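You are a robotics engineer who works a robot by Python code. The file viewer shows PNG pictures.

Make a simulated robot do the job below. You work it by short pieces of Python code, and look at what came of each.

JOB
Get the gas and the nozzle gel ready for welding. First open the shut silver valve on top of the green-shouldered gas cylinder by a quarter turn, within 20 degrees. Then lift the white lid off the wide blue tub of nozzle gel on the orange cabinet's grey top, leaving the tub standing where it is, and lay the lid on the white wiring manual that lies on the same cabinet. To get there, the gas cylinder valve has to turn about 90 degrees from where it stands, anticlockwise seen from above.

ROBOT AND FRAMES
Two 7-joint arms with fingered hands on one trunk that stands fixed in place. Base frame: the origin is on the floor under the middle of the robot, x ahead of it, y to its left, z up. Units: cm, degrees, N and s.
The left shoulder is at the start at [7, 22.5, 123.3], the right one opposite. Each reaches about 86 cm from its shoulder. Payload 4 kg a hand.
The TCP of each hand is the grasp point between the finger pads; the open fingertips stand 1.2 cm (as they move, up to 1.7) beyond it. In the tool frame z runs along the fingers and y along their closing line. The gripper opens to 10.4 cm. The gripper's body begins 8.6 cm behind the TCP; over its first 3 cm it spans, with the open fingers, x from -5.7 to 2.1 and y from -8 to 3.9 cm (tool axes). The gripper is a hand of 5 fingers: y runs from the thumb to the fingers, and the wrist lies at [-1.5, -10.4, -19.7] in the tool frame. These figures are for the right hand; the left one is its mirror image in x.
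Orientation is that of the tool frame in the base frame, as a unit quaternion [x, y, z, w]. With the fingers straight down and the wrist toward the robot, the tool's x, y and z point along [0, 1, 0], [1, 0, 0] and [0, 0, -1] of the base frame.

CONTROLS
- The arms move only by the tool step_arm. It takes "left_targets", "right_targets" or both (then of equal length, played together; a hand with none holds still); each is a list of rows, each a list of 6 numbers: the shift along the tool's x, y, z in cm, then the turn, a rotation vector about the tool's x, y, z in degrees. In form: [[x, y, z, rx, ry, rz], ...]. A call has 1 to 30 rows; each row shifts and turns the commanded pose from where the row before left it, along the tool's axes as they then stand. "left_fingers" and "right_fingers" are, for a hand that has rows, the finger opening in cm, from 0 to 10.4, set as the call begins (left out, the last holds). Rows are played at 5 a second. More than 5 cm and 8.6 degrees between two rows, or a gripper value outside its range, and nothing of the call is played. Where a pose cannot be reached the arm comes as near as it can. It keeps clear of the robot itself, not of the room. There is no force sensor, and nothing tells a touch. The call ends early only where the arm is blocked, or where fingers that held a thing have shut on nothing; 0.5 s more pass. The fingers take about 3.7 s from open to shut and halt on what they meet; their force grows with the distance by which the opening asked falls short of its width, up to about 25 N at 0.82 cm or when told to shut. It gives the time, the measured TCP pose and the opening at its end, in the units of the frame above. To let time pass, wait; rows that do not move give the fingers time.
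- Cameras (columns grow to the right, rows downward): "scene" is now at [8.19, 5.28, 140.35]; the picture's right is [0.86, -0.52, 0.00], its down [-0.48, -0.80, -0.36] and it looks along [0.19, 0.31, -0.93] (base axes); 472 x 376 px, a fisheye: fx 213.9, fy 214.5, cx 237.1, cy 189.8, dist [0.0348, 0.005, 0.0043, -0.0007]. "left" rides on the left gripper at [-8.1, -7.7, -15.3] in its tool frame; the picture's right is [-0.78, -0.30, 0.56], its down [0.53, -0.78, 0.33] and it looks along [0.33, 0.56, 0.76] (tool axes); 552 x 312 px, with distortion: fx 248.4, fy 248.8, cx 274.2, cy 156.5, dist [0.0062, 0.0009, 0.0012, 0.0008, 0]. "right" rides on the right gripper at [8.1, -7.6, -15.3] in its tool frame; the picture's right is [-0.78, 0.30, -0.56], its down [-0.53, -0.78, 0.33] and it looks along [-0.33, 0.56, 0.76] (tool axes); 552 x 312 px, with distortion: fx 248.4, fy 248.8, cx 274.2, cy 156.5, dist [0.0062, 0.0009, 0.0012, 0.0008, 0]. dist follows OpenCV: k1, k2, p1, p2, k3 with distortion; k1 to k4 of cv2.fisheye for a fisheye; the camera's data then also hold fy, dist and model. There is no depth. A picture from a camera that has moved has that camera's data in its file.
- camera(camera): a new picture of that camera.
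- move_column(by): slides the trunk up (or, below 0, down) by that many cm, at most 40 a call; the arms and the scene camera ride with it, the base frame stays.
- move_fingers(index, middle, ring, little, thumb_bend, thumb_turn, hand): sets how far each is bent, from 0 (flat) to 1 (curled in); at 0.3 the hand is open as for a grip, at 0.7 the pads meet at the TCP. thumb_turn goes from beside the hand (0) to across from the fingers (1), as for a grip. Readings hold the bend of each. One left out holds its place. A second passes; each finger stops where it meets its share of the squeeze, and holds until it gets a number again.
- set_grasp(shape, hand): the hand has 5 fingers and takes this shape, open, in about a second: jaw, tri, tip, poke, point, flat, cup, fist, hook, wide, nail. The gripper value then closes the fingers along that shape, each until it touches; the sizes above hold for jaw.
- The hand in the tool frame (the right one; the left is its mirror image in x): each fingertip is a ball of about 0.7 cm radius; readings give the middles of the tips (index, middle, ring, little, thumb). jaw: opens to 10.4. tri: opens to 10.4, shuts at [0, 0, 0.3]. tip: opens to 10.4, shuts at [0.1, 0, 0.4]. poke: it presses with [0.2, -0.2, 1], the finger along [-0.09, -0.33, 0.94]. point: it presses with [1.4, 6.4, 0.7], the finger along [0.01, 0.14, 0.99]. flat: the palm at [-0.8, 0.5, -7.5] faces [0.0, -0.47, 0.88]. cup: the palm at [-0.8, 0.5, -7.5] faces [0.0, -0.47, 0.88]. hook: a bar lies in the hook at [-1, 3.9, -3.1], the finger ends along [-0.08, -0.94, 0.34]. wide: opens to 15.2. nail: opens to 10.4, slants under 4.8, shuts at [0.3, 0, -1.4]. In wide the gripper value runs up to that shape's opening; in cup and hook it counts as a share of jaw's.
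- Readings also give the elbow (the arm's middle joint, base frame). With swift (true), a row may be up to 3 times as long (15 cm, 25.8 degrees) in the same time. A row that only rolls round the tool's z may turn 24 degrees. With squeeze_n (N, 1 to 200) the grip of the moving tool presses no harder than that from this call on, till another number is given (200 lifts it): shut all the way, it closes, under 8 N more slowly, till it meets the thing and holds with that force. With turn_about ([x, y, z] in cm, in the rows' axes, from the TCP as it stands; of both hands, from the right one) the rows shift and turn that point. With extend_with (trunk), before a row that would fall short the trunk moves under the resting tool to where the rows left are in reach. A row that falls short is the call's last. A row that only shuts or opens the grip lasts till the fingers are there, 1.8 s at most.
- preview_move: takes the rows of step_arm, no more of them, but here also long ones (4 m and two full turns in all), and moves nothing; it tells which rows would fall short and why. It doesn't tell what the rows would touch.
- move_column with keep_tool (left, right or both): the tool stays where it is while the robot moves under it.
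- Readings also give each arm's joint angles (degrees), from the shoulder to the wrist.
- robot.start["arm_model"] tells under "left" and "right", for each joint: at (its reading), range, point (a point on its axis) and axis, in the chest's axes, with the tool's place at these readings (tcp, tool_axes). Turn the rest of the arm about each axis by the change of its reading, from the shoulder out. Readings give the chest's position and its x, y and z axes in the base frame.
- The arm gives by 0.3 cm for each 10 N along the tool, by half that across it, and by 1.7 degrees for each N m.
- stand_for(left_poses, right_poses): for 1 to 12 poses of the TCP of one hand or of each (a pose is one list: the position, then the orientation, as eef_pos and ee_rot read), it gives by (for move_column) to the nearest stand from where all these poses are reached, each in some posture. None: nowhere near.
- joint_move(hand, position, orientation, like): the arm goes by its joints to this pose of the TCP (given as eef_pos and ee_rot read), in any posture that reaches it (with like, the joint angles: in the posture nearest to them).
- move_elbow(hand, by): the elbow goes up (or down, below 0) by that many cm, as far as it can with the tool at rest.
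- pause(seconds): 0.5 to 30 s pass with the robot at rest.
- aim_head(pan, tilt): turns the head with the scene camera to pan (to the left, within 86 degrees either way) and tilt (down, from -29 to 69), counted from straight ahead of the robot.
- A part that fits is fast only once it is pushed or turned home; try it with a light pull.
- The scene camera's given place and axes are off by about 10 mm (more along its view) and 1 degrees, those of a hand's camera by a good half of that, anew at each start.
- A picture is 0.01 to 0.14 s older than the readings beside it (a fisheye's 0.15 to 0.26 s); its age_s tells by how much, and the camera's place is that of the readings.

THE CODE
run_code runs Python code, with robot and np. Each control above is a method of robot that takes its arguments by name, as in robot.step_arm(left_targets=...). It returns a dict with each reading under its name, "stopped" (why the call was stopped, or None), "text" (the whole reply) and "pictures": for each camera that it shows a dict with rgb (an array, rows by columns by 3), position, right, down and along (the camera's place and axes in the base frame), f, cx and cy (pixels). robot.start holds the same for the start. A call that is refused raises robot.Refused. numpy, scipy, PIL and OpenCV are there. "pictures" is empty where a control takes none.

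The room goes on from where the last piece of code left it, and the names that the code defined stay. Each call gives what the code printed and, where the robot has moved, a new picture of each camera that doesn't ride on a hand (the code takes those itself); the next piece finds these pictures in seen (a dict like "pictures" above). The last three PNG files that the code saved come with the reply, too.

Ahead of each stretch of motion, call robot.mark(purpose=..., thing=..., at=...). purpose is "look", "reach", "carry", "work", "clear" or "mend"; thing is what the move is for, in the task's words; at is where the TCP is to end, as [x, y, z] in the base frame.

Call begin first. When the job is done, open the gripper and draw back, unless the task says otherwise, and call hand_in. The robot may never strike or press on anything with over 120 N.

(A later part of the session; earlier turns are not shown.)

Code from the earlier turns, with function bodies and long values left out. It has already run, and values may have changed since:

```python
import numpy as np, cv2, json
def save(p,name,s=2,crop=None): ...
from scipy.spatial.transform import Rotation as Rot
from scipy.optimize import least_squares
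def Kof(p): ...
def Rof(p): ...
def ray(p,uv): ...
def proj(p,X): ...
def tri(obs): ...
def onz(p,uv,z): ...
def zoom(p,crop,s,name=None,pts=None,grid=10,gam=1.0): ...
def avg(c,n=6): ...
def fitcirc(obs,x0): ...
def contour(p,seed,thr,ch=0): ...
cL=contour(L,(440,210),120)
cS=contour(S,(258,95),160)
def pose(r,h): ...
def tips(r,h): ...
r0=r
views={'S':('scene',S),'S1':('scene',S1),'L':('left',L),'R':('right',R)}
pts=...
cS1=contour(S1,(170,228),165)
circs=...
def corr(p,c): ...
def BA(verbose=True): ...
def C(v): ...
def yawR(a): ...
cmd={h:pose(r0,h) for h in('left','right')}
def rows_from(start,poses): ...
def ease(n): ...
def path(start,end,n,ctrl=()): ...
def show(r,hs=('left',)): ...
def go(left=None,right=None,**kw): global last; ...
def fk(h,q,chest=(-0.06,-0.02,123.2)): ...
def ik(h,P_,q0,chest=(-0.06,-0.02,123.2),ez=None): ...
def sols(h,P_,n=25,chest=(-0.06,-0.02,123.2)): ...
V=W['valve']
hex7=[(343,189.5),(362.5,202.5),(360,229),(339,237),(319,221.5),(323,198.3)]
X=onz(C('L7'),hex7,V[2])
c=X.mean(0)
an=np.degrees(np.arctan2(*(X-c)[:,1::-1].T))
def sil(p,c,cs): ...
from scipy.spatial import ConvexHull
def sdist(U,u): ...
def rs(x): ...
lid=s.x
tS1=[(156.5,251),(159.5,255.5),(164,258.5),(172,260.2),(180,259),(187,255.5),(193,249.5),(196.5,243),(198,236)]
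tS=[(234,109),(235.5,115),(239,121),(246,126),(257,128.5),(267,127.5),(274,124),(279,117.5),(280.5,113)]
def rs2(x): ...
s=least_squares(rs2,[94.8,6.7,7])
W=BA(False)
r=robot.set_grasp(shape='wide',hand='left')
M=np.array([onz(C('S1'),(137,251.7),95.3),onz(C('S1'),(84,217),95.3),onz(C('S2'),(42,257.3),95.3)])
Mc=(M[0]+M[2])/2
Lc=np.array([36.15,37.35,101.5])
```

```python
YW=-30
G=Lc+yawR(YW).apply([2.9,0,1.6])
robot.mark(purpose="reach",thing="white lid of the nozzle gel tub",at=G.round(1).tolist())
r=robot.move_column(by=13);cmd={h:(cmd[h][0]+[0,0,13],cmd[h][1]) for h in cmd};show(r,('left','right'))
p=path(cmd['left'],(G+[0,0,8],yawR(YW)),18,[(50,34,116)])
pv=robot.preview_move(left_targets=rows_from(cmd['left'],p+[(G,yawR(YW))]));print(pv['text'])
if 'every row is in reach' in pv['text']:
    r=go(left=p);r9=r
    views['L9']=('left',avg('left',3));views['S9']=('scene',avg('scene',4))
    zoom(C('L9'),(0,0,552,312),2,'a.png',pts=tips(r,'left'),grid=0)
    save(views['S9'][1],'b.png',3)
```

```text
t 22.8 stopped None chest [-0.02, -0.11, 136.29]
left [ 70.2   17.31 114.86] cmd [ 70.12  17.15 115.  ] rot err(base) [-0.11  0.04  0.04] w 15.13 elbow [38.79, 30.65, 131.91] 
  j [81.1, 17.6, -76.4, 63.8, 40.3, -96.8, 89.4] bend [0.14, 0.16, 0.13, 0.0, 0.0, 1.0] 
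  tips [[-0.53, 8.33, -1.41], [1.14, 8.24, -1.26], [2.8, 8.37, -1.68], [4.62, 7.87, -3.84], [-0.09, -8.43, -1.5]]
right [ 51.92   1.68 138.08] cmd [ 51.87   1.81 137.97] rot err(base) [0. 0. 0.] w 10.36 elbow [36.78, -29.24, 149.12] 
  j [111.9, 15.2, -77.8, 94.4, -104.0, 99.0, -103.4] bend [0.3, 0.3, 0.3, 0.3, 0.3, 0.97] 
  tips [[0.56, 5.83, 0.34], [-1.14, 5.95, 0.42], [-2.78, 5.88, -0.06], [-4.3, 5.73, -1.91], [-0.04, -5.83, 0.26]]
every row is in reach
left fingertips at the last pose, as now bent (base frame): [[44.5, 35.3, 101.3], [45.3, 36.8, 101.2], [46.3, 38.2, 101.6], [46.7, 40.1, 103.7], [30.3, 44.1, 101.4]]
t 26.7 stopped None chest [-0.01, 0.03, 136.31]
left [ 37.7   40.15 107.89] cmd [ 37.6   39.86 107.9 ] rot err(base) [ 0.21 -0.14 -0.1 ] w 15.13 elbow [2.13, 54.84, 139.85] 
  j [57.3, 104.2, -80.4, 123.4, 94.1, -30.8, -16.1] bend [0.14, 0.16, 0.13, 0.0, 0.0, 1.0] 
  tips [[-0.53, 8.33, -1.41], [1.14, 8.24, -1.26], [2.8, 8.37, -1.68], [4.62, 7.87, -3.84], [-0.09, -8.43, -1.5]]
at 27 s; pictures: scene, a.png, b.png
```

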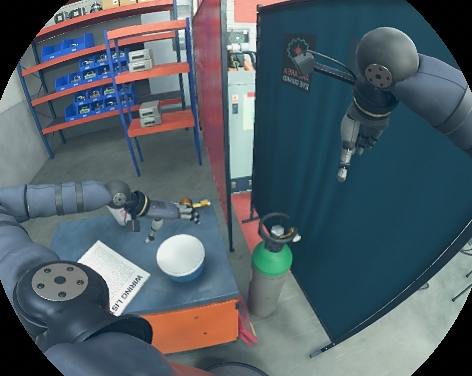

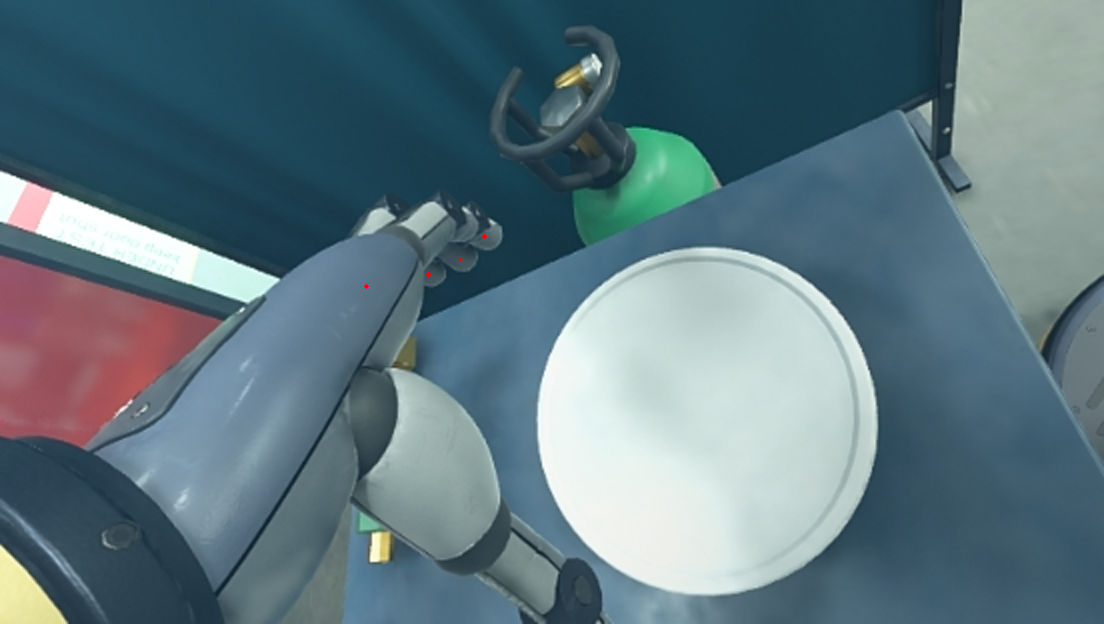

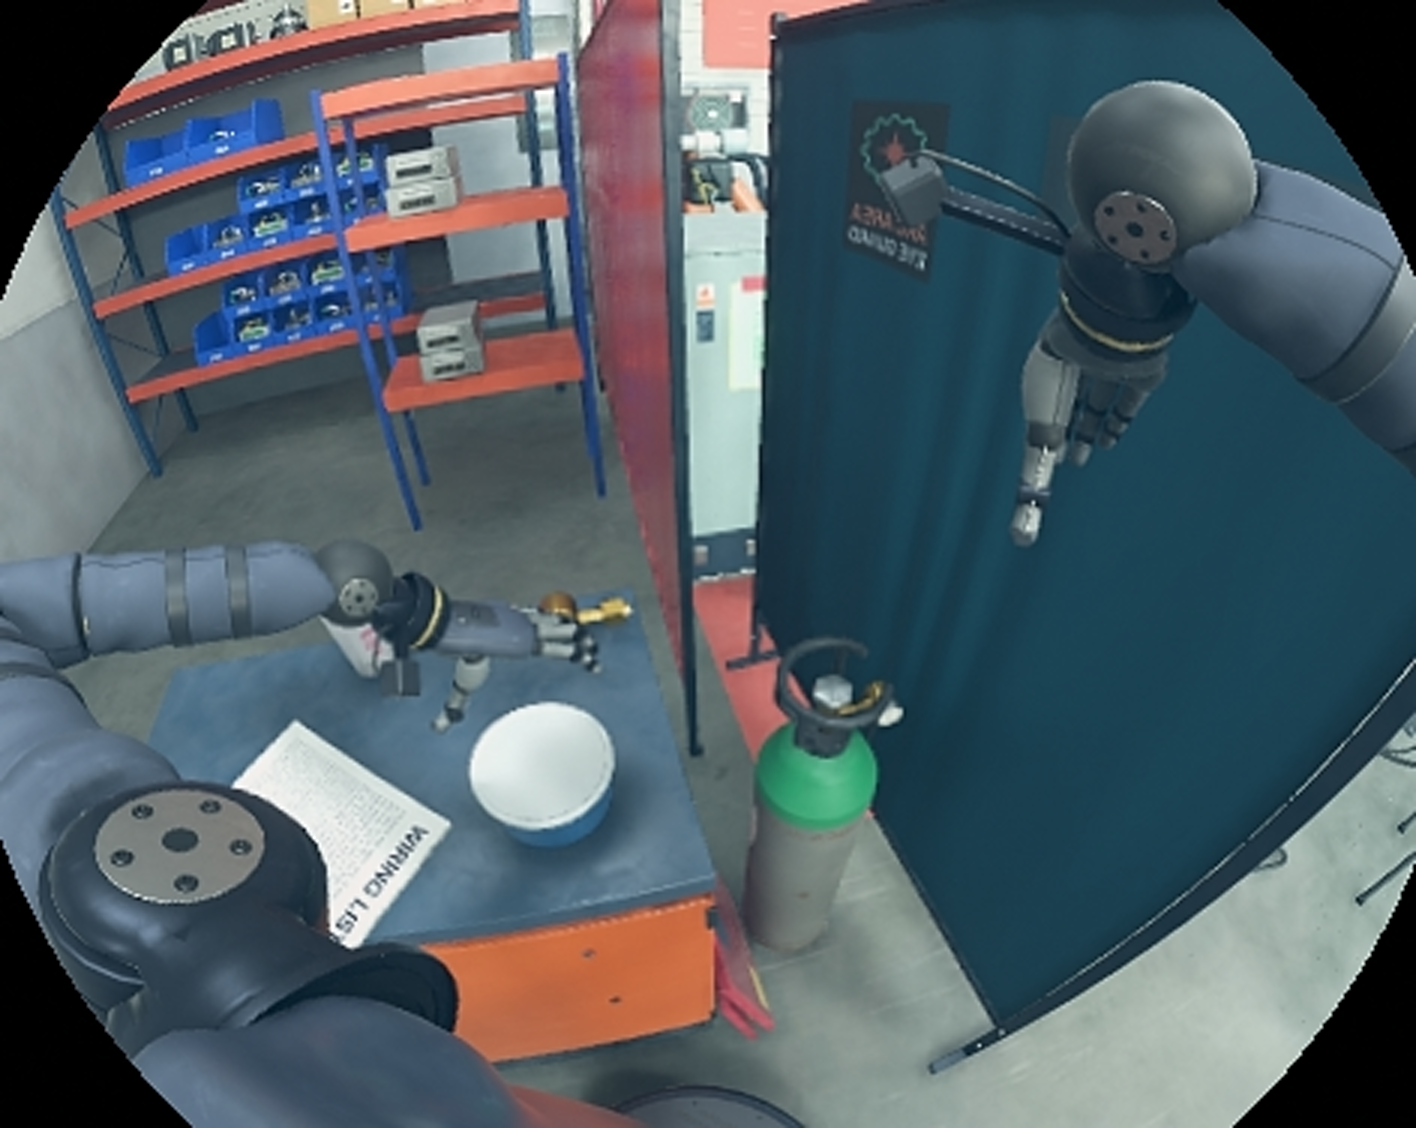

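```python
t9=tips(r9,'left')
cL9=contour(views['L9'][1],(355,210),160);cS9=contour(views['S9'][1],(180,255),135)
circs['lid'][0]['L9']=cL9[::6];circs['lid'][0]['S9']=cS9[::4]
zoom(C('L9'),(170,0,480,312),4,'a.png',pts=np.r_[t9,[W['valve'],W['end1'],W['end2'],W['corner']]],gam=1.2,grid=20)
zoom(C('S9'),(130,185,250,305),9,'b.png',pts=np.r_[t9,[W['man1'],W['corner'],W['bcorner']]],gam=1)
def rs(x): return np.concatenate([sdist(sil(C(v),x[:2]+x[5+2*i:7+2*i],[(x[2],x[3]),(x[2]-x[4],x[3])]),u) for i,(v,u) in enumerate((('L',cL),('S',cS),('S1',cS1),('L9',cL9),('S9',cS9)))]+[x[5:]*10])
s=least_squares(rs,[36.3,37.4,101.3,7.8,.5]+[0]*10);print(s.x,s.fun.std());lid=s.x
```

```text
[ 36.13  37.34 101.63   7.74   0.38  -0.01   0.01  -0.03  -0.01   0.05   0.03   0.09   0.03  -0.1   -0.06] 0.1919578846154494
at 27 s; pictures: a.png, b.png
```

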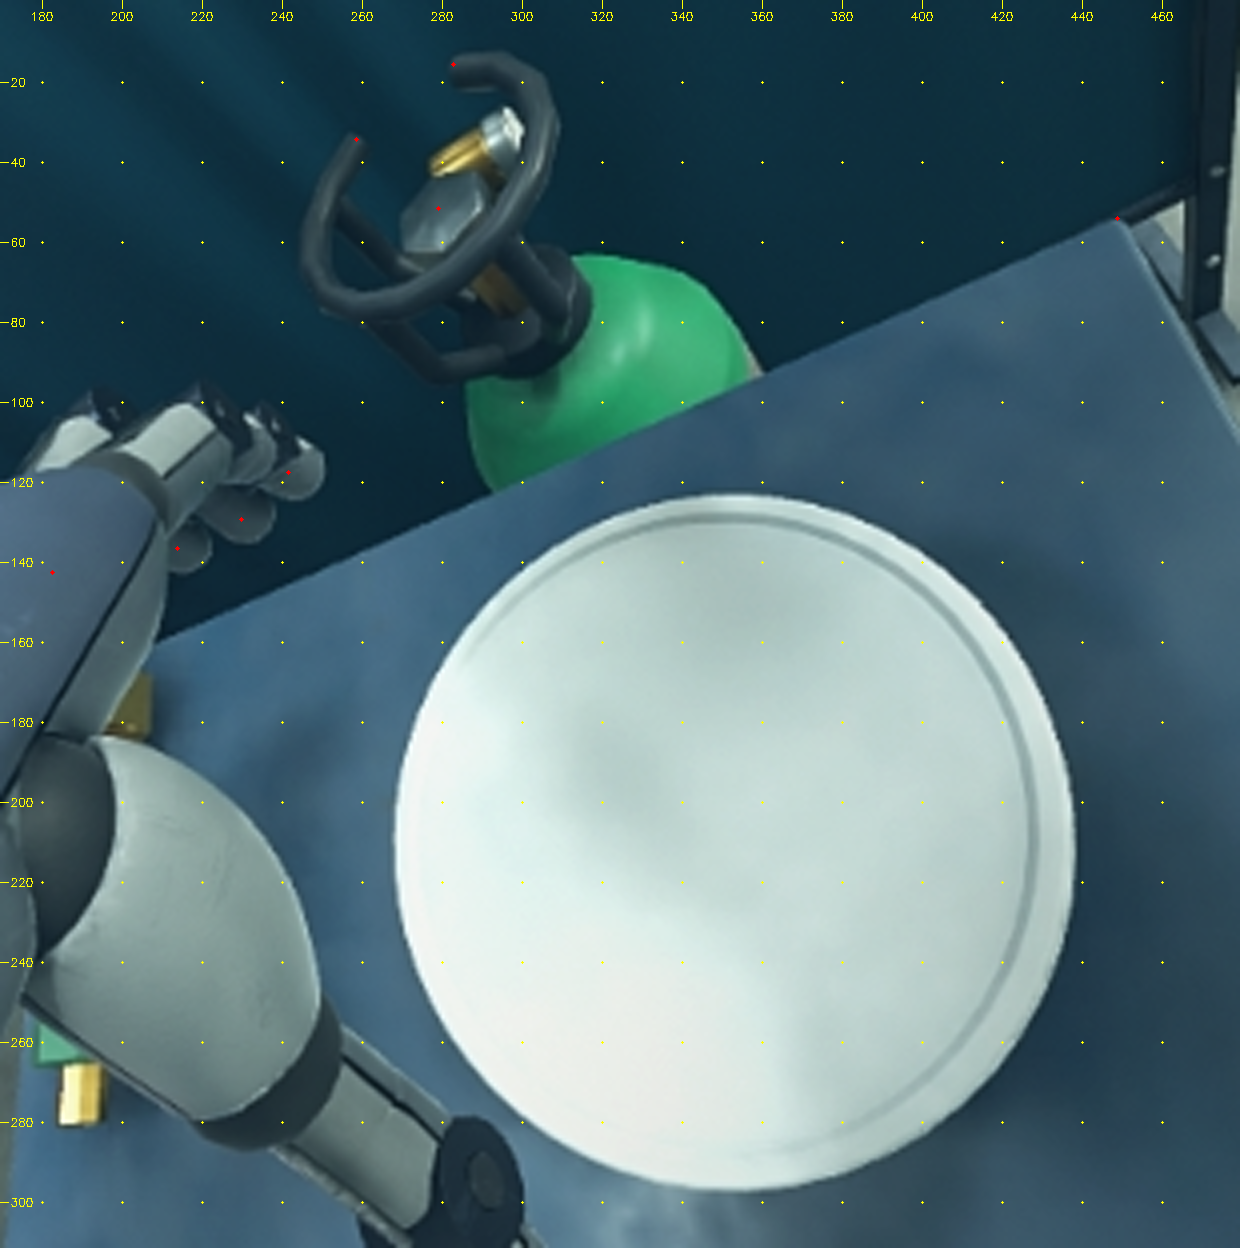

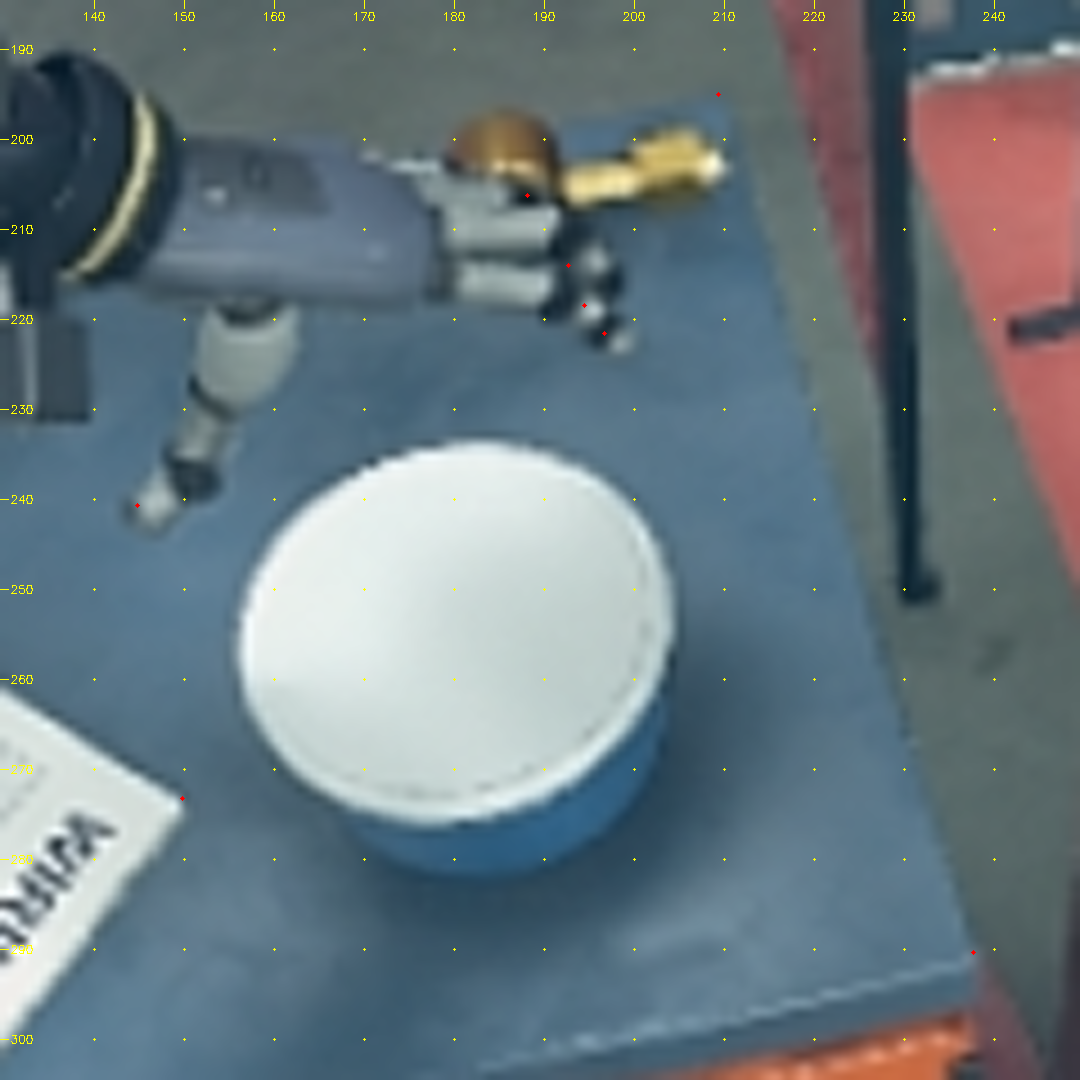

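```python
p9,q9=pose(r9,'left')
def intool(X,r=r9,h='left'):
    p,q=pose(r,h);return q.inv().apply(X-p)
def onplane(pic,uv,r,x0=0,h='left'):
    p,q=pose(r,h);o=q.inv().apply(pic['position']-p);d=q.inv().apply(ray(pic,uv));return o+d*(x0-o[0])/d[0]
print('IP',intool(tri([(C('L9'),(281,299)),(C('S9'),(150.3,236.8))])[0]))
print('IP',onplane(C('L9'),(281,299),r9),'MCP',onplane(C('L9'),(238,266),r9),'base',onplane(C('L9'),(188,210),r9))
for u in[(145.8,241.3),(151,237.5),(153.5,230),(157,219)]:print(onplane(C('S9'),np.array(u)-[.9,.6],r9))
print('index')
for u in[(242.5,116.5),(234,110),(222,107),(201,125)]:print(onplane(C('L9'),u,r9,-0.9))
print('jaw thumb')
for u in[(108.5,162.3),(109,154),(109,140),(111,117)]:print(onplane(C('S1'),u,r0))
print('jaw index')
for u in[(147.7,140.5),(145.5,135.5),(142,129),(133,117)]:print(onplane(C('S1'),u,r0,-0.9))
print(r9['text'])
```

```text
IP [ 0.22 -6.38 -1.97]
IP [ 0.   -6.35 -2.42] MCP [ 0.   -4.56 -5.44] base [ 0.   -1.95 -8.19]
[ 0.   -8.41 -1.38]
[ 0.   -6.5  -2.11]
[ 0.   -4.93 -4.68]
[ 0.   -2.84 -8.25]
index
[-0.9   7.85 -1.89]
[-0.9   7.94 -2.96]
[-0.9   7.16 -4.57]
[-0.9   3.57 -7.26]
jaw thumb
[-0.   -5.95  0.3 ]
[ 0.   -5.11 -1.45]
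[ 0.   -3.98 -4.48]
[ 0.   -1.85 -9.15]
jaw index
[-0.9   5.88  0.36]
[-0.9   5.57 -1.22]
[-0.9   4.99 -3.28]
[-0.9   3.25 -7.16]
time_s: 26.7
left_eef_pos: [37.7, 40.15, 107.89]
left_ee_rot: [0.866, 0.499, 0.002, -0.001]
left_width: 15.13
left_shape: wide
left_bend: [0.14, 0.16, 0.13, 0.0, 0.0, 1.0]
left_fingertips: [[-0.53, 8.33, -1.41], [1.14, 8.24, -1.26], [2.8, 8.37, -1.68], [4.62, 7.87, -3.84], [-0.09, -8.43, -1.5]]
left_joint angles: [57.3, 104.2, -80.4, 123.4, 94.1, -30.8, -16.1]
left_elbow: [2.13, 54.84, 139.85]
right_eef_pos: [51.82, 1.81, 138.12]
right_ee_rot: [0.707, 0.707, 0.0, -0.001]
right_width: 10.36
right_shape: jaw
right_bend: [0.3, 0.3, 0.3, 0.3, 0.3, 0.97]
right_fingertips: [[0.56, 5.83, 0.34], [-1.14, 5.95, 0.42], [-2.78, 5.88, -0.06], [-4.3, 5.73, -1.91], [-0.04, -5.83, 0.26]]
right_joint angles: [112.1, 15.1, -77.6, 94.2, -103.9, 99.2, -103.5]
right_elbow: [36.73, -28.88, 148.95]
left joints allow a turn about the tool's z of: [180.0, 0.0]
trunk travel left (down, up): [-85.8, 8.2]
chest position: [-0.01, 0.03, 136.31]
chest axes: [[1.0, 0.0, -0.0002], [0.0, 1.0, -0.0002], [0.0002, 0.0002, 1.0]]
head pan, tilt: [30.1, 39.9]
at 27 s; pictures: none, as the robot has not moved
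```

```python
def Rr(yaw,al,roll=0): return yawR(yaw)*Rot.from_euler('x',-al,degrees=True)*Rot.from_euler('y',roll,degrees=True)
print(Rr(0,10).apply([0,0,1]))
tipR=np.array([-1.1,10.6,-1.9])
def u(a): return np.array([np.cos(np.radians(a)),np.sin(np.radians(a)),0])
def rpose(c,psi,dy=0,al=10,gap=0):
    q=Rr(psi+dy,al);return np.array(c)-u(psi)*(8.44+gap)-q.apply(tipR),q
def pl(P_): return [*map(float,P_[0]),*map(float,P_[1].as_quat())]
for c in [(36.15,37.35,101.3),(20,48,96.2),(18,50,96.2),(18,52,96.2),(17,54,96.2)]:
    for psi in (70,80,90,100,110):
        P_=rpose(c,psi)
        a=robot.stand_for(right_poses=[pl(P_)])
        print(c,psi,a['text'][:150].replace('\n',' | '))
```

```text
[ 0.17  0.   -0.98]
(36.15, 37.35, 101.3) 70 by: 0.0
(36.15, 37.35, 101.3) 80 by: 0.0
(36.15, 37.35, 101.3) 90 by: 0.0
(36.15, 37.35, 101.3) 100 by: 0.0
(36.15, 37.35, 101.3) 110 by: -10.0
(20, 48, 96.2) 70 by: None
(20, 48, 96.2) 80 by: -60.0
(20, 48, 96.2) 90 by: 0.0
(20, 48, 96.2) 100 by: 0.0
(20, 48, 96.2) 110 by: -10.0
(18, 50, 96.2) 70 by: None
(18, 50, 96.2) 80 by: -60.0
(18, 50, 96.2) 90 by: -60.0
(18, 50, 96.2) 100 by: -10.0
(18, 50, 96.2) 110 by: -10.0
(18, 52, 96.2) 70 by: None
(18, 52, 96.2) 80 by: None
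(18, 52, 96.2) 90 by: None
(18, 52, 96.2) 100 by: None
(18, 52, 96.2) 110 by: None
(17, 54, 96.2) 70 by: None
(17, 54, 96.2) 80 by: None
(17, 54, 96.2) 90 by: None
(17, 54, 96.2) 100 by: None
(17, 54, 96.2) 110 by: None
at 27 s; pictures: scene
```

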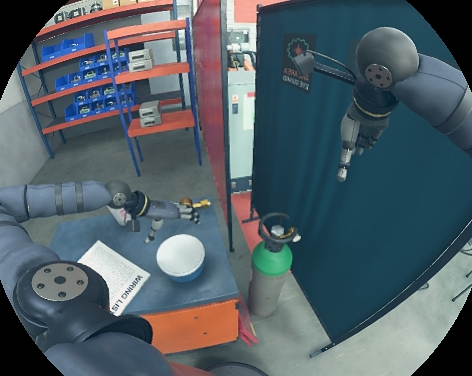

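```python
for c in [(18,52,96.2),(18,52.5,96.2),(18,53,96.2),(17,52.5,96.2),(17,53,96.2)]:
    print(c,[(al,psi,robot.stand_for(right_poses=[pl(rpose(c,psi,al=al))])['by']) for al in (16,20) for psi in (95,100,105)])
robot.mark(purpose="reach",thing="white lid of the nozzle gel tub",at=[38.0,44.8,101.5])
r=robot.set_grasp(shape='flat',hand='right')
r=robot.set_grasp(shape='tip',hand='left');show(r,('left','right'));r10=r
views['R10']=('right',avg('right',2));views['S10']=('scene',avg('scene',3))
zoom(C('R10'),(0,0,552,312),2,'a.png',pts=tips(r,'right'),grid=0,gam=.8)
```

```text
(18, 52, 96.2) [(16, 95, -60.0), (16, 100, -10.0), (16, 105, -10.0), (20, 95, -20.0), (20, 100, -10.0), (20, 105, -10.0)]
(18, 52.5, 96.2) [(16, 95, -60.0), (16, 100, -20.0), (16, 105, -20.0), (20, 95, -60.0), (20, 100, -10.0), (20, 105, -10.0)]
(18, 53, 96.2) [(16, 95, None), (16, 100, None), (16, 105, -20.0), (20, 95, -60.0), (20, 100, -20.0), (20, 105, -20.0)]
(17, 52.5, 96.2) [(16, 95, -60.0), (16, 100, None), (16, 105, -20.0), (20, 95, -60.0), (20, 100, -20.0), (20, 105, -20.0)]
(17, 53, 96.2) [(16, 95, None), (16, 100, None), (16, 105, None), (20, 95, -60.0), (20, 100, -30.0), (20, 105, -20.0)]
t 28.5 stopped None chest [-0.03, 0.03, 136.31]
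left [ 37.71  40.12 107.92] cmd [ 37.6   39.86 107.9 ] rot err(base) [ 0.11 -0.2   0.  ] w 10.41 elbow [1.77, 54.8, 139.92] 
  j [57.3, 104.2, -80.3, 123.4, 94.0, -30.9, -15.8] bend [0.3, 0.92, 0.93, 0.91, 0.3, 0.97] 
  tips [[0.0, 5.9, 0.22], [0.92, -0.26, -4.58], [2.62, -0.61, -5.16], [3.67, -0.78, -5.46], [-0.16, -6.01, 0.03]]
right [ 51.8    1.81 138.13] cmd [ 51.87   1.81 137.97] rot err(base) [0. 0. 0.] w 0.01 elbow [36.73, -28.88, 148.95] 
  j [112.1, 15.1, -77.6, 94.2, -103.9, 99.2, -103.5] bend [0.01, 0.0, 0.0, 0.02, 0.32, 0.0] 
  tips [[1.13, 9.25, -2.14], [-1.09, 10.66, -1.91], [-3.3, 9.74, -2.52], [-5.41, 7.39, -3.3], [4.1, 5.77, -4.69]]
at 28 s; pictures: scene, a.png
```

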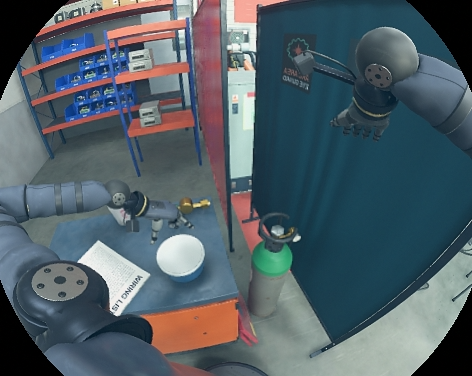

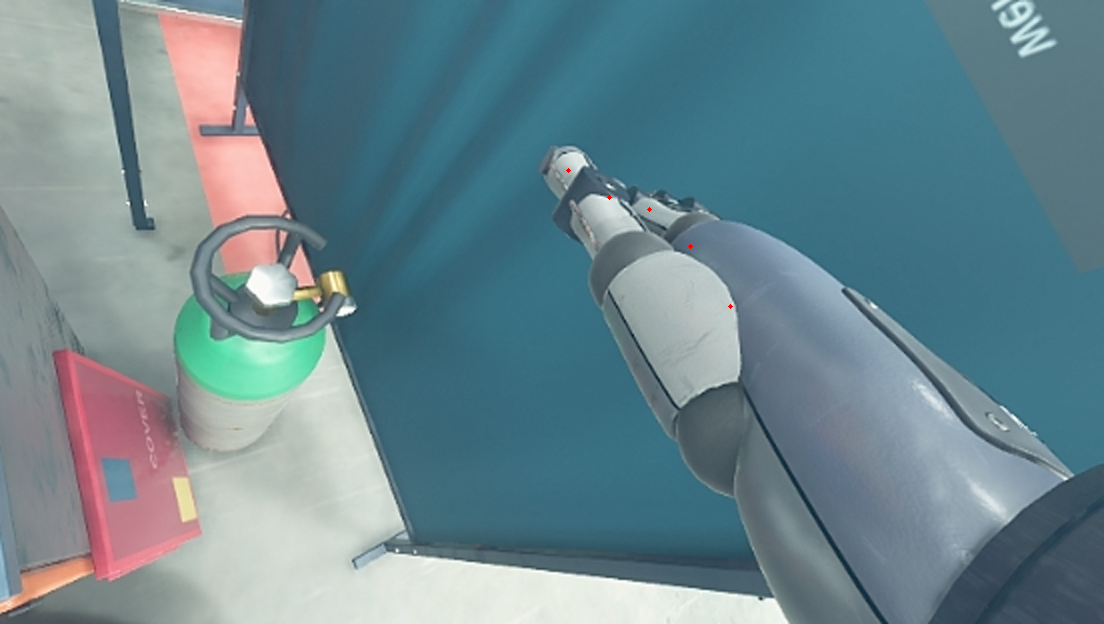

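```python
tipR=np.array([-1.09,10.64,-1.91])
def Rl(psi,roll=10): return yawR(psi-90)*Rot.from_euler('y',-roll,degrees=True)
print(Rl(90).apply([0,0,1]))
HW=3.75
def lpose(c,psi,gap=0,roll=10,dz=-0.1):
    q=Rl(psi,roll);return np.array(c)+[0,0,dz]+u(psi)*(np.sqrt(8.44**2-HW**2)+gap)-q.apply([-0.05,0,0.33]),q
def margin(P_,zs):
    w=P_[0]+P_[1].apply([-1.5,-10.4,-19.7]);s=np.array([6.95,-22.5,zs]);d=w-s;D=np.linalg.norm(d);n=d/D
    a=(33.05**2-31.07**2+D*D)/(2*D);rr=np.sqrt(max(33.05**2-a*a,0));e1=np.cross(n,[0,0,1]);e1/=np.linalg.norm(e1);e2=np.cross(n,e1)
    t=np.linspace(0,2*np.pi,720)[:,None];E=s+a*n+rr*(np.cos(t)*e1+np.sin(t)*e2);j2=-np.degrees(np.arcsin((E[:,1]+22.5)/33.05))
    ok=j2>-22
    return w,j2.max().round(1),E[j2.argmax()],(E[ok][E[ok][:,0].argmax()] if ok.any() else None)
for c,al,psi in [((18,52,96.2),20,100),((18,52,96.2),20,95),((18,52.5,96.2),20,100),((18,53,96.2),20,100),((17,53,96.2),20,105),((20,48,96.2),10,90)]:
    for zs in(136.3,126.3,116.3): print(c,al,psi,zs,*margin(rpose(c,psi,al=al),zs))
for zs in(126,121,116):
  for psi in(90,100):
    print('left',zs,psi)
    for ez in(zs-8,zs,zs+8,zs+16):
        q,e,J=ik('left',lpose((17.5,52,96.2),psi),np.array([70,140,-105,110,110,-30,-40.]),(0,0,zs),ez);print(q.round(0),round(e,2),J[3])
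```

```text
[ 0.   -0.17 -0.98]
(18, 52, 96.2) 20 100 136.3 [ 24.36  18.3  105.72] -17.5 [ 22.54 -12.56 108.91] [ 30.46 -10.15 116.63]
(18, 52, 96.2) 20 100 126.3 [ 24.36  18.3  105.72] -17.7 [ 27.29 -12.44 102.27] [ 34.57 -10.13 113.01]
(18, 52, 96.2) 20 100 116.3 [ 24.36  18.3  105.72] -20.5 [ 33.4  -10.92 100.22] [ 36.57 -10.15 108.39]
(18, 52, 96.2) 20 95 136.3 [ 21.4   17.87 105.72] -16.5 [ 20.42 -13.13 107.61] [ 29.98 -10.14 116.08]
(18, 52, 96.2) 20 95 126.3 [ 21.4   17.87 105.72] -17.5 [ 25.01 -12.54 100.47] [ 33.65 -10.15 111.24]
(18, 52, 96.2) 20 95 116.3 [ 21.4   17.87 105.72] -21.4 [ 31.83 -10.42  98.21] [ 34.62 -10.12 103.13]
(18, 52.5, 96.2) 20 100 136.3 [ 24.36  18.8  105.72] -18.5 [ 22.49 -12.04 109.08] [ 29.69 -10.12 115.75]
(18, 52.5, 96.2) 20 100 126.3 [ 24.36  18.8  105.72] -18.6 [ 27.22 -11.96 102.42] [ 33.93 -10.14 111.76]
(18, 52.5, 96.2) 20 100 116.3 [ 24.36  18.8  105.72] -21.3 [ 33.27 -10.48 100.33] [ 35.68 -10.14 105.62]
(18, 53, 96.2) 20 100 136.3 [ 24.36  19.3  105.72] -19.4 [ 22.31 -11.51 109.18] [ 28.69 -10.13 114.7 ]
(18, 53, 96.2) 20 100 126.3 [ 24.36  19.3  105.72] -19.5 [ 27.14 -11.49 102.57] [ 33.15 -10.13 110.4 ]
(18, 53, 96.2) 20 100 116.3 [ 24.36  19.3  105.72] -22.2 [ 33.13 -10.04 100.44] None
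(17, 53, 96.2) 20 105 136.3 [ 26.27  19.98 105.72] -21.0 [ 23.48 -10.63 110.26] [ 27.19 -10.14 113.28]
(17, 53, 96.2) 20 105 126.3 [ 26.27  19.98 105.72] -20.4 [ 28.16 -10.97 103.72] [ 32.73 -10.15 109.72]
(17, 53, 96.2) 20 105 116.3 [ 26.27  19.98 105.72] -22.4 [ 33.73  -9.9  101.59] None
(20, 48, 96.2) 10 90 136.3 [ 20.41  15.75 110.07] -12.8 [ 21.66 -15.2  107.62] [ 33.56 -10.15 121.08]
(20, 48, 96.2) 10 90 126.3 [ 20.41  15.75 110.07] -15.9 [ 27.23 -13.42 101.84] [ 36.13 -10.17 116.88]
(20, 48, 96.2) 10 90 116.3 [ 20.41  15.75 110.07] -20.7 [ 34.98 -10.83 103.24] [ 37.39 -10.13 112.74]
left 126 90
[ 107.  142. -108.  102.  107.  -63.  -42.] 0.0 [-16.45  44.42 118.14]
[  88.  137. -109.  102.  124.  -49.  -51.] 0.0 [-15.86  46.37 126.02]
[  66.  132. -107.  102.  150.  -37.  -69.] 0.0 [-12.19  48.27 133.73]
[  57.  130. -105.  102.  164.  -35.  -79.] 0.07 [ -9.96  48.9  136.39]
left 126 100
[ 106.  147. -107.  107.  103.  -59.  -33.] 0.0 [-18.32  42.23 118.14]
[  88.  142. -109.  107.  118.  -44.  -40.] 0.0 [-17.83  44.31 126.04]
[  68.  137. -109.  107.  145.  -31.  -59.] 0.0 [-14.37  46.49 133.77]
[  58.  134. -108.  107.  164.  -27.  -74.] 0.06 [-11.71  47.43 136.99]
left 121 90
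[108. 142. -99. 104. 107. -71. -37.] 0.0 [-16.46  44.42 113.16]
[  89.  139. -100.  104.  121.  -57.  -44.] 0.0 [-16.8   45.43 121.06]
[ 69. 137. -99. 104. 142. -45. -58.] 0.0 [-14.39  46.44 128.88]
[ 52. 135. -97. 104. 164. -39. -75.] 0.03 [-10.53  47.13 134.37]
left 121 100
[107. 147. -98. 109. 103. -67. -28.] 0.0 [-18.33  42.23 113.15]
[  89.  144. -100.  109.  116.  -52.  -34.] 0.0 [-18.7   43.28 121.07]
[  70.  142. -100.  109.  136.  -39.  -48.] 0.0 [-16.41  44.46 128.92]
[  53.  139. -100.  109.  164.  -32.  -70.] 0.02 [-12.1   45.49 135.1 ]
left 116 90
[109. 141. -91. 105. 107. -79. -32.] 0.0 [-15.91  45.   108.18]
[ 90. 140. -91. 105. 120. -65. -39.] 0.0 [-17.14  45.08 116.08]
[ 71. 140. -91. 105. 138. -53. -50.] 0.0 [-15.72  45.16 123.95]
[ 49. 140. -90. 105. 163. -44. -71.] 0.0 [-11.2   45.23 131.64]
left 116 100
[108. 145. -90. 110. 104. -75. -24.] 0.0 [-17.83  42.87 108.17]
[ 90. 145. -91. 110. 116. -60. -30.] 0.0 [-19.01  42.9  116.09]
[ 72. 145. -92. 110. 133. -47. -40.] 0.0 [-17.64  43.05 123.98]
[ 52. 144. -93. 110. 159. -38. -61.] 0.0 [-13.31  43.34 131.68]
at 28 s; pictures: none, as the robot has not moved
```

```python
r=robot.move_column(by=-15,keep_tool='left');cmd['right']=(cmd['right'][0]-[0,0,15],cmd['right'][1]);show(r,('left','right'));r11=r
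Lp=np.array([36.16,37.35,101.3]);PS=70;DY=7;AL=20
def both(c,psi,gl=0,gr=0): return lpose(c,psi,gl),rpose(c,psi,DY,AL,gr)
lp,rp=both(Lp,PS,1.5,2.0)
pa_l=path(cmd['left'],lp,16,[lp[0]+u(PS)*1+[0,0,7]]);pa_r=path(cmd['right'],rp,16,[(38,6,108)])
print(lp[0],rp[0])
def prev(Pl,Pr):
    return robot.preview_move(left_targets=rows_from(cmd['left'],Pl),right_targets=rows_from(cmd['right'],Pr))['text']
print(prev(pa_l,pa_r))
for E in[(18,52,96.2),(18,52.7,96.2),(18,53.3,96.2)]:
    E=np.array(E)
    seq=[both(Lp,PS),both(Lp+[0,0,4],PS)]+[both(np.r_[Lp[:2]+(E-Lp)[:2]*t,105.3],PS+(95-PS)*t) for t in np.linspace(0,1,8)[1:]]+[both(E+[0,0,z],95) for z in(6,3,0)]
    print(E,prev(pa_l+[s[0] for s in seq],pa_r+[s[1] for s in seq]))
```

```text
t 31.1 stopped None chest [0.05, 0.12, 121.39]
left [ 37.75  40.09 107.97] cmd [ 37.6   39.86 107.9 ] rot err(base) [-0.06  0.1  -0.1 ] w 10.41 elbow [-0.47, 54.69, 124.75] 
  j [70.8, 107.5, -62.2, 124.2, 108.2, -58.5, -13.5] bend [0.3, 0.93, 0.95, 0.96, 0.3, 0.97] 
  tips [[0.02, 5.8, 0.26], [0.93, -0.4, -4.69], [2.54, -0.64, -5.5], [3.6, -0.79, -6.18], [0.05, -5.97, 0.19]]
right [ 51.86   1.66 123.07] cmd [ 51.87   1.81 122.97] rot err(base) [0.08 0.08 0.  ] w 0.01 elbow [36.8, -29.18, 133.65] 
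  j [112.2, 15.1, -77.8, 94.3, -103.8, 99.1, -103.5] bend [0.01, 0.0, 0.0, 0.01, 0.7, 0.0] 
  tips [[1.13, 9.25, -2.14], [-1.09, 10.66, -1.91], [-3.3, 9.74, -2.52], [-5.41, 7.41, -3.41], [4.1, 5.77, -4.69]]
[ 39.3   45.96 101.52] [29.43 18.68 95.87]
every row is in reach
left fingertips at the last pose, as now bent (base frame): [[44.8, 44.1, 101.4], [39.6, 47.9, 106.0], [39.9, 49.6, 106.5], [40.2, 50.7, 107.0], [33.7, 48.1, 101.4]]
right fingertips at the last pose, as now bent (base frame): [[30.1, 26.6, 101.2], [32.5, 27.4, 101.4], [34.5, 25.9, 101.6], [35.9, 23.0, 101.7], [26.2, 23.1, 102.4]]
[18.  52.  96.2] every row is in reach
left fingertips at the last pose, as now bent (base frame): [[23.2, 60.3, 96.3], [16.9, 61.5, 100.9], [16.4, 63.2, 101.5], [16.2, 64.4, 101.9], [11.4, 59.3, 96.3]]
right fingertips at the last pose, as now bent (base frame): [[16.8, 41.7, 96.1], [18.7, 43.4, 96.3], [21.1, 42.9, 96.5], [23.6, 40.9, 96.6], [14.8, 36.9, 97.3]]
[18.  52.7 96.2] every row is in reach
left fingertips at the last pose, as now bent (base frame): [[23.2, 61.0, 96.3], [16.9, 62.2, 101.0], [16.4, 63.9, 101.5], [16.2, 65.1, 102.0], [11.4, 60.0, 96.3]]
right fingertips at the last pose, as now bent (base frame): [[16.8, 42.4, 96.0], [18.7, 44.1, 96.3], [21.1, 43.6, 96.5], [23.6, 41.6, 96.6], [14.8, 37.6, 97.3]]
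[18.  53.3 96.2] right hand would fall short: row 28 (row 28: the arm would meet the robot's body; short by 1.0 cm and 0.0 degrees; another posture of the arm reaches the last pose; with extend_with the robot looks for a place from which the rows are in reach)
left fingertips at the last pose, as now bent (base frame): [[23.2, 61.6, 96.3], [16.9, 62.8, 101.0], [16.4, 64.5, 101.5], [16.2, 65.7, 102.0], [11.4, 60.6, 96.3]]
right fingertips at the last pose, as now bent (base frame): [[16.8, 43.0, 96.0], [18.7, 44.7, 96.3], [21.1, 44.2, 96.5], [23.7, 42.2, 96.6], [14.8, 38.2, 97.3]]
at 31 s; pictures: scene
```

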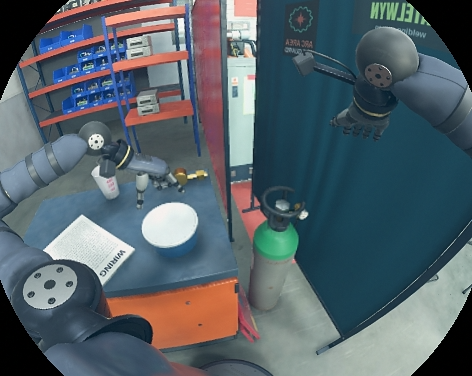

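```python
robot.mark(purpose="reach",thing="white lid of the nozzle gel tub",at=both(Lp,PS)[0][0].round(1).tolist())
r=go(left=pa_l,right=pa_r,left_fingers=6.1);r12=r
def snap(k,r,c=None,z=101.63):
    for n,cn in(('L','left'),('R','right'),('S','scene')): views[n+k]=(cn,avg(cn,3))
    a=np.linspace(0,2*np.pi,24,endpoint=False);c=Lp if c is None else c
    T=np.r_[tips(r,'left')[[0,4]],tips(r,'right')[:3],np.c_[c[0]+7.74*np.cos(a),c[1]+7.74*np.sin(a),0*a+z]]
    zoom(C('L'+k),(150,40,552,312),3,'a.png',pts=T,grid=0)
    zoom(C('R'+k),(160,0,420,170),5,'b.png',pts=T,grid=20)
    uc=proj(C('S'+k),np.r_[c[:2],z]).astype(int);x0=max(uc[0]-70,0)
    zoom(C('S'+k),(x0,uc[1]-60,x0+140,uc[1]+60),8,'c.png',pts=T,grid=0)
    print('tips',T[:5],'radial',np.linalg.norm(T[:5,:2]-c[:2],axis=1))
snap('12',r)
```

```text
t 34.8 stopped None chest [0.06, 0.14, 121.43]
left [ 39.36  46.27 101.38] cmd [ 39.3   45.96 101.52] rot err(base) [ 0.2   0.49 -0.24] w 6.24 elbow [0.47, 54.72, 124.57] 
  j [66.5, 106.1, -73.4, 109.8, 116.7, -50.3, -22.1] bend [0.46, 0.93, 0.95, 0.96, 0.46, 1.0] 
  tips [[-0.05, 3.83, 0.4], [0.93, -0.4, -4.69], [2.56, -0.66, -5.56], [3.63, -0.84, -6.25], [0.04, -3.79, 0.32]]
right [29.43 18.48 95.94] cmd [29.43 18.68 95.87] rot err(base) [-0.18  0.03 -0.29] w 0.01 elbow [38.84, -26.74, 113.59] 
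  j [77.7, 10.3, -101.6, 124.7, -154.8, 46.9, -119.6] bend [0.01, 0.0, 0.0, 0.03, 0.7, 0.0] 
  tips [[1.12, 9.45, -2.15], [-1.09, 10.66, -1.91], [-3.3, 9.74, -2.52], [-5.43, 7.32, -3.28], [4.1, 5.77, -4.69]]
tips [[ 42.91  44.83 100.96]
 [ 35.8   47.57 101.09]
 [ 30.21  26.68 101.17]
 [ 32.65  27.36 101.35]
 [ 34.55  25.81 101.61]] radial [10.08 10.22 12.21 10.59 11.65]
at 35 s; pictures: scene, a.png, b.png, c.png
```

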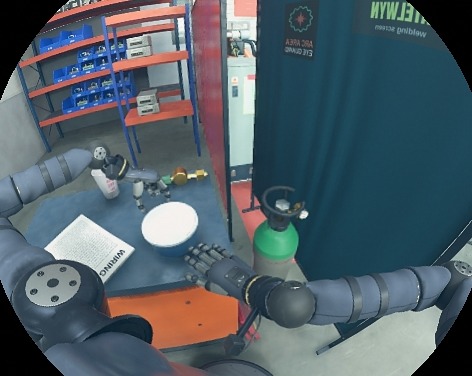

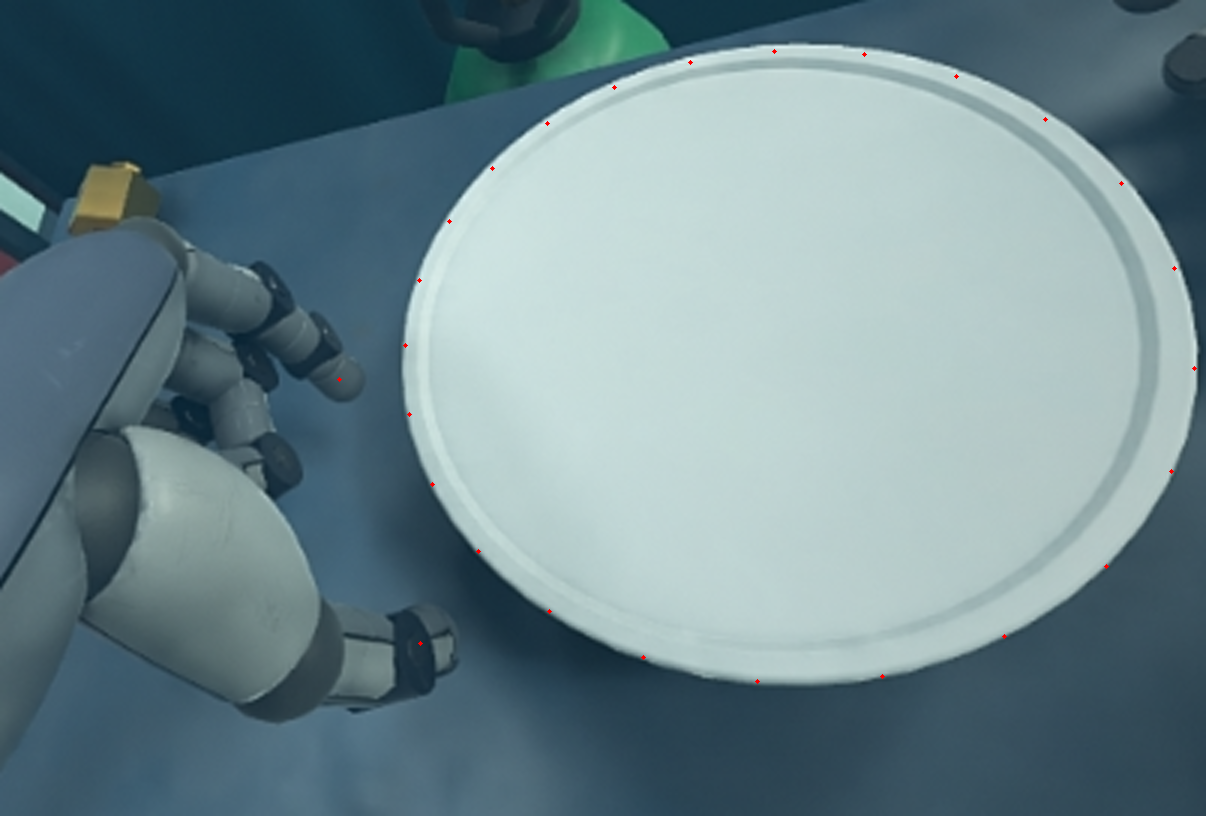

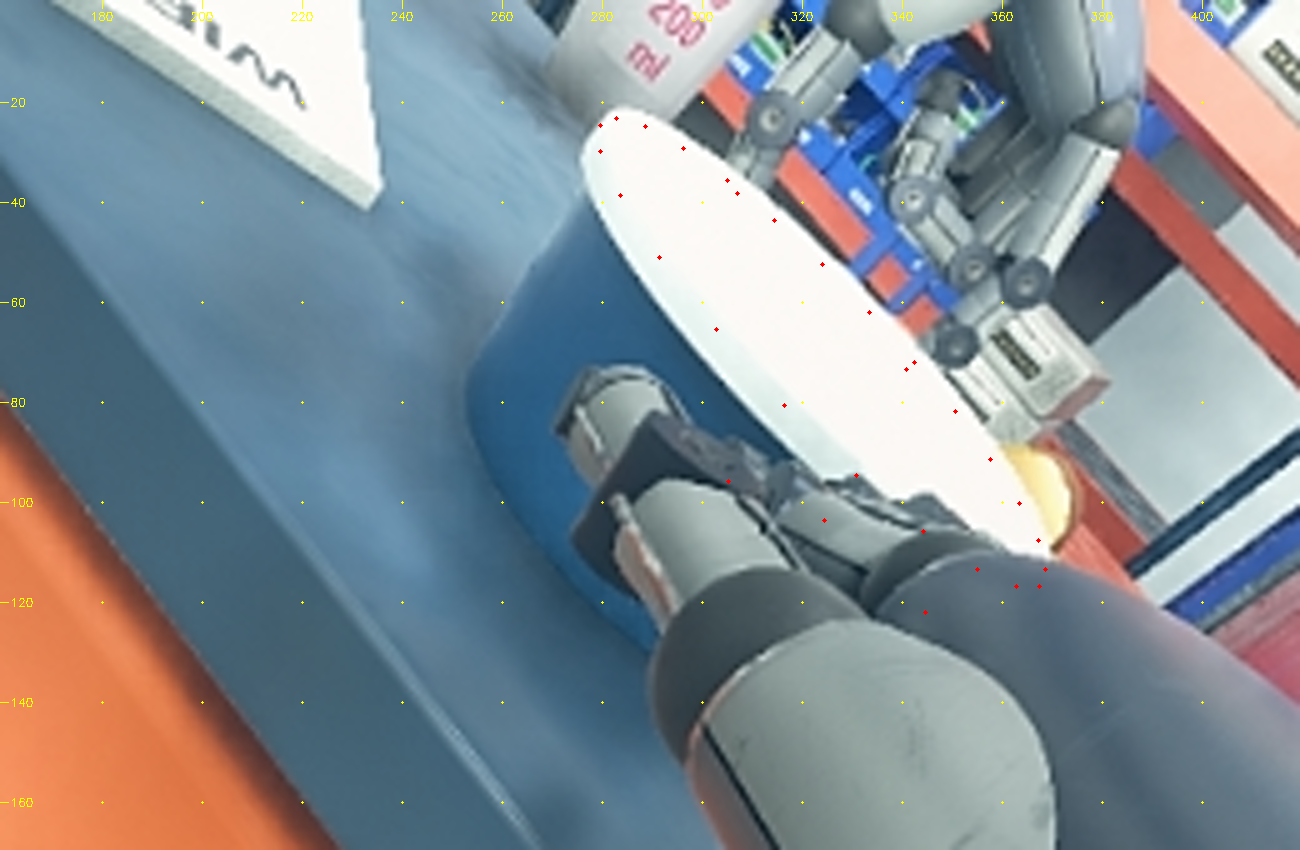

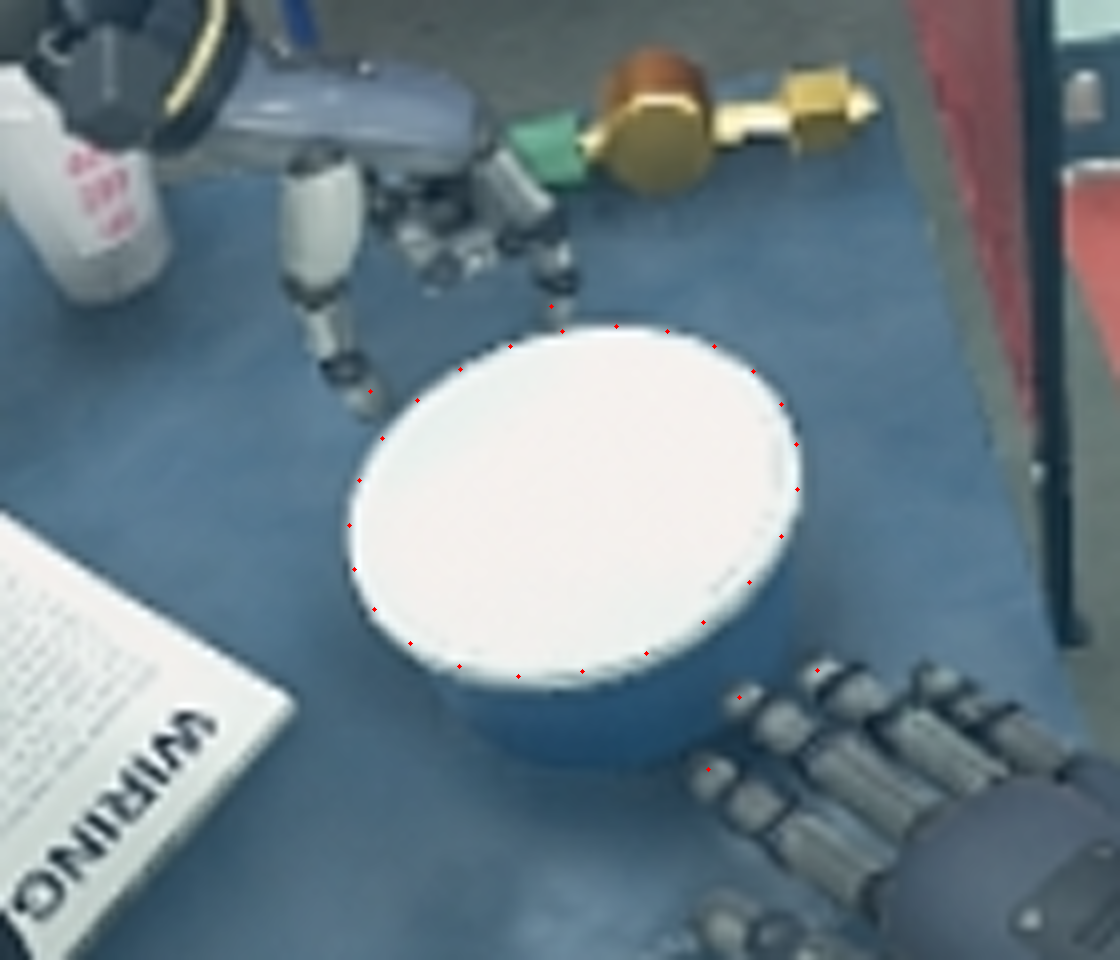

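```python
cL12=contour(views['L12'][1],(420,160),125)
cR=contour(views['R12'][1],(315,60),215,ch=1)
zoom(C('R12'),(245,10,380,125),10,'a.png',gam=2.0)
cRb=contour(views['R12'][1],(315,60),160,ch=1)
up_=[c for c in cR if (c[1]<c[0]-255 and 283<c[0]<355)];lo_=[c for c in cRb if (c[1]>c[0]-245 and 275<c[0]<318 and c[1]<92 and c[1]<1.45*(c[0]-277)+48)]
cR12=np.array(up_+lo_)
def f1(v,c,x): return sdist(sil(C(v),x[:2],[(x[2],x[3]),(x[2]-x[4],x[3])]),c)
s=least_squares(lambda x:np.r_[f1('R12',cR12,x),(x[3]-7.76)*100],[36.16,37.35,101.6,7.75,.4],loss='cauchy',f_scale=.4);print('R12',s.x,np.median(abs(s.fun)));xR=s.x
s=least_squares(lambda x:np.r_[f1('L12',cL12,x),(x[3]-7.76)*100,(x[4]-.5)*100],[36.16,37.35,101.6,7.75,.4],loss='cauchy',f_scale=.4);print('L12',s.x,np.median(abs(s.fun)))
tR=[(276.5,39.5),(270,47.5),(262,58),(255,69),(253,78),(255,89),(262,102),(272,113),(285,126)]
s=least_squares(lambda x:sdist(sil(C('R12'),xR[:2],[(x[0],x[1]),(xR[2]-xR[4],x[2])]),tR),[94.8,6.7,7]);print(s.x,s.fun)
print('manual top',tri([(C('R12'),(236,36.5)),(C('L'),(430.5,304)),(C('S1'),(137,251.7))]))
d=ray(C('R12'),(233,41.7));o=C('R12')['position'];print(o+d*np.linalg.norm(W['man1'][:2]-o[:2])/np.linalg.norm(d[:2]))
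```

```text
R12 [ 36.08  37.05 101.98   7.76   0.83] 0.18017683290294428
L12 [ 36.21  37.31 101.74   7.76   0.5 ] 0.12964130360781212
[95.4   6.9   7.08] [-0.37  0.22  0.57 -0.19 -0.73  0.47  0.8  -0.35 -0.38]
manual top (array([26.41, 44.27, 95.74]), [array([-0.51,  0.89]), array([ 0.99, -0.46]), array([-0.62, -0.55])])
[26.47 44.41 94.99]
at 35 s; pictures: a.png
```

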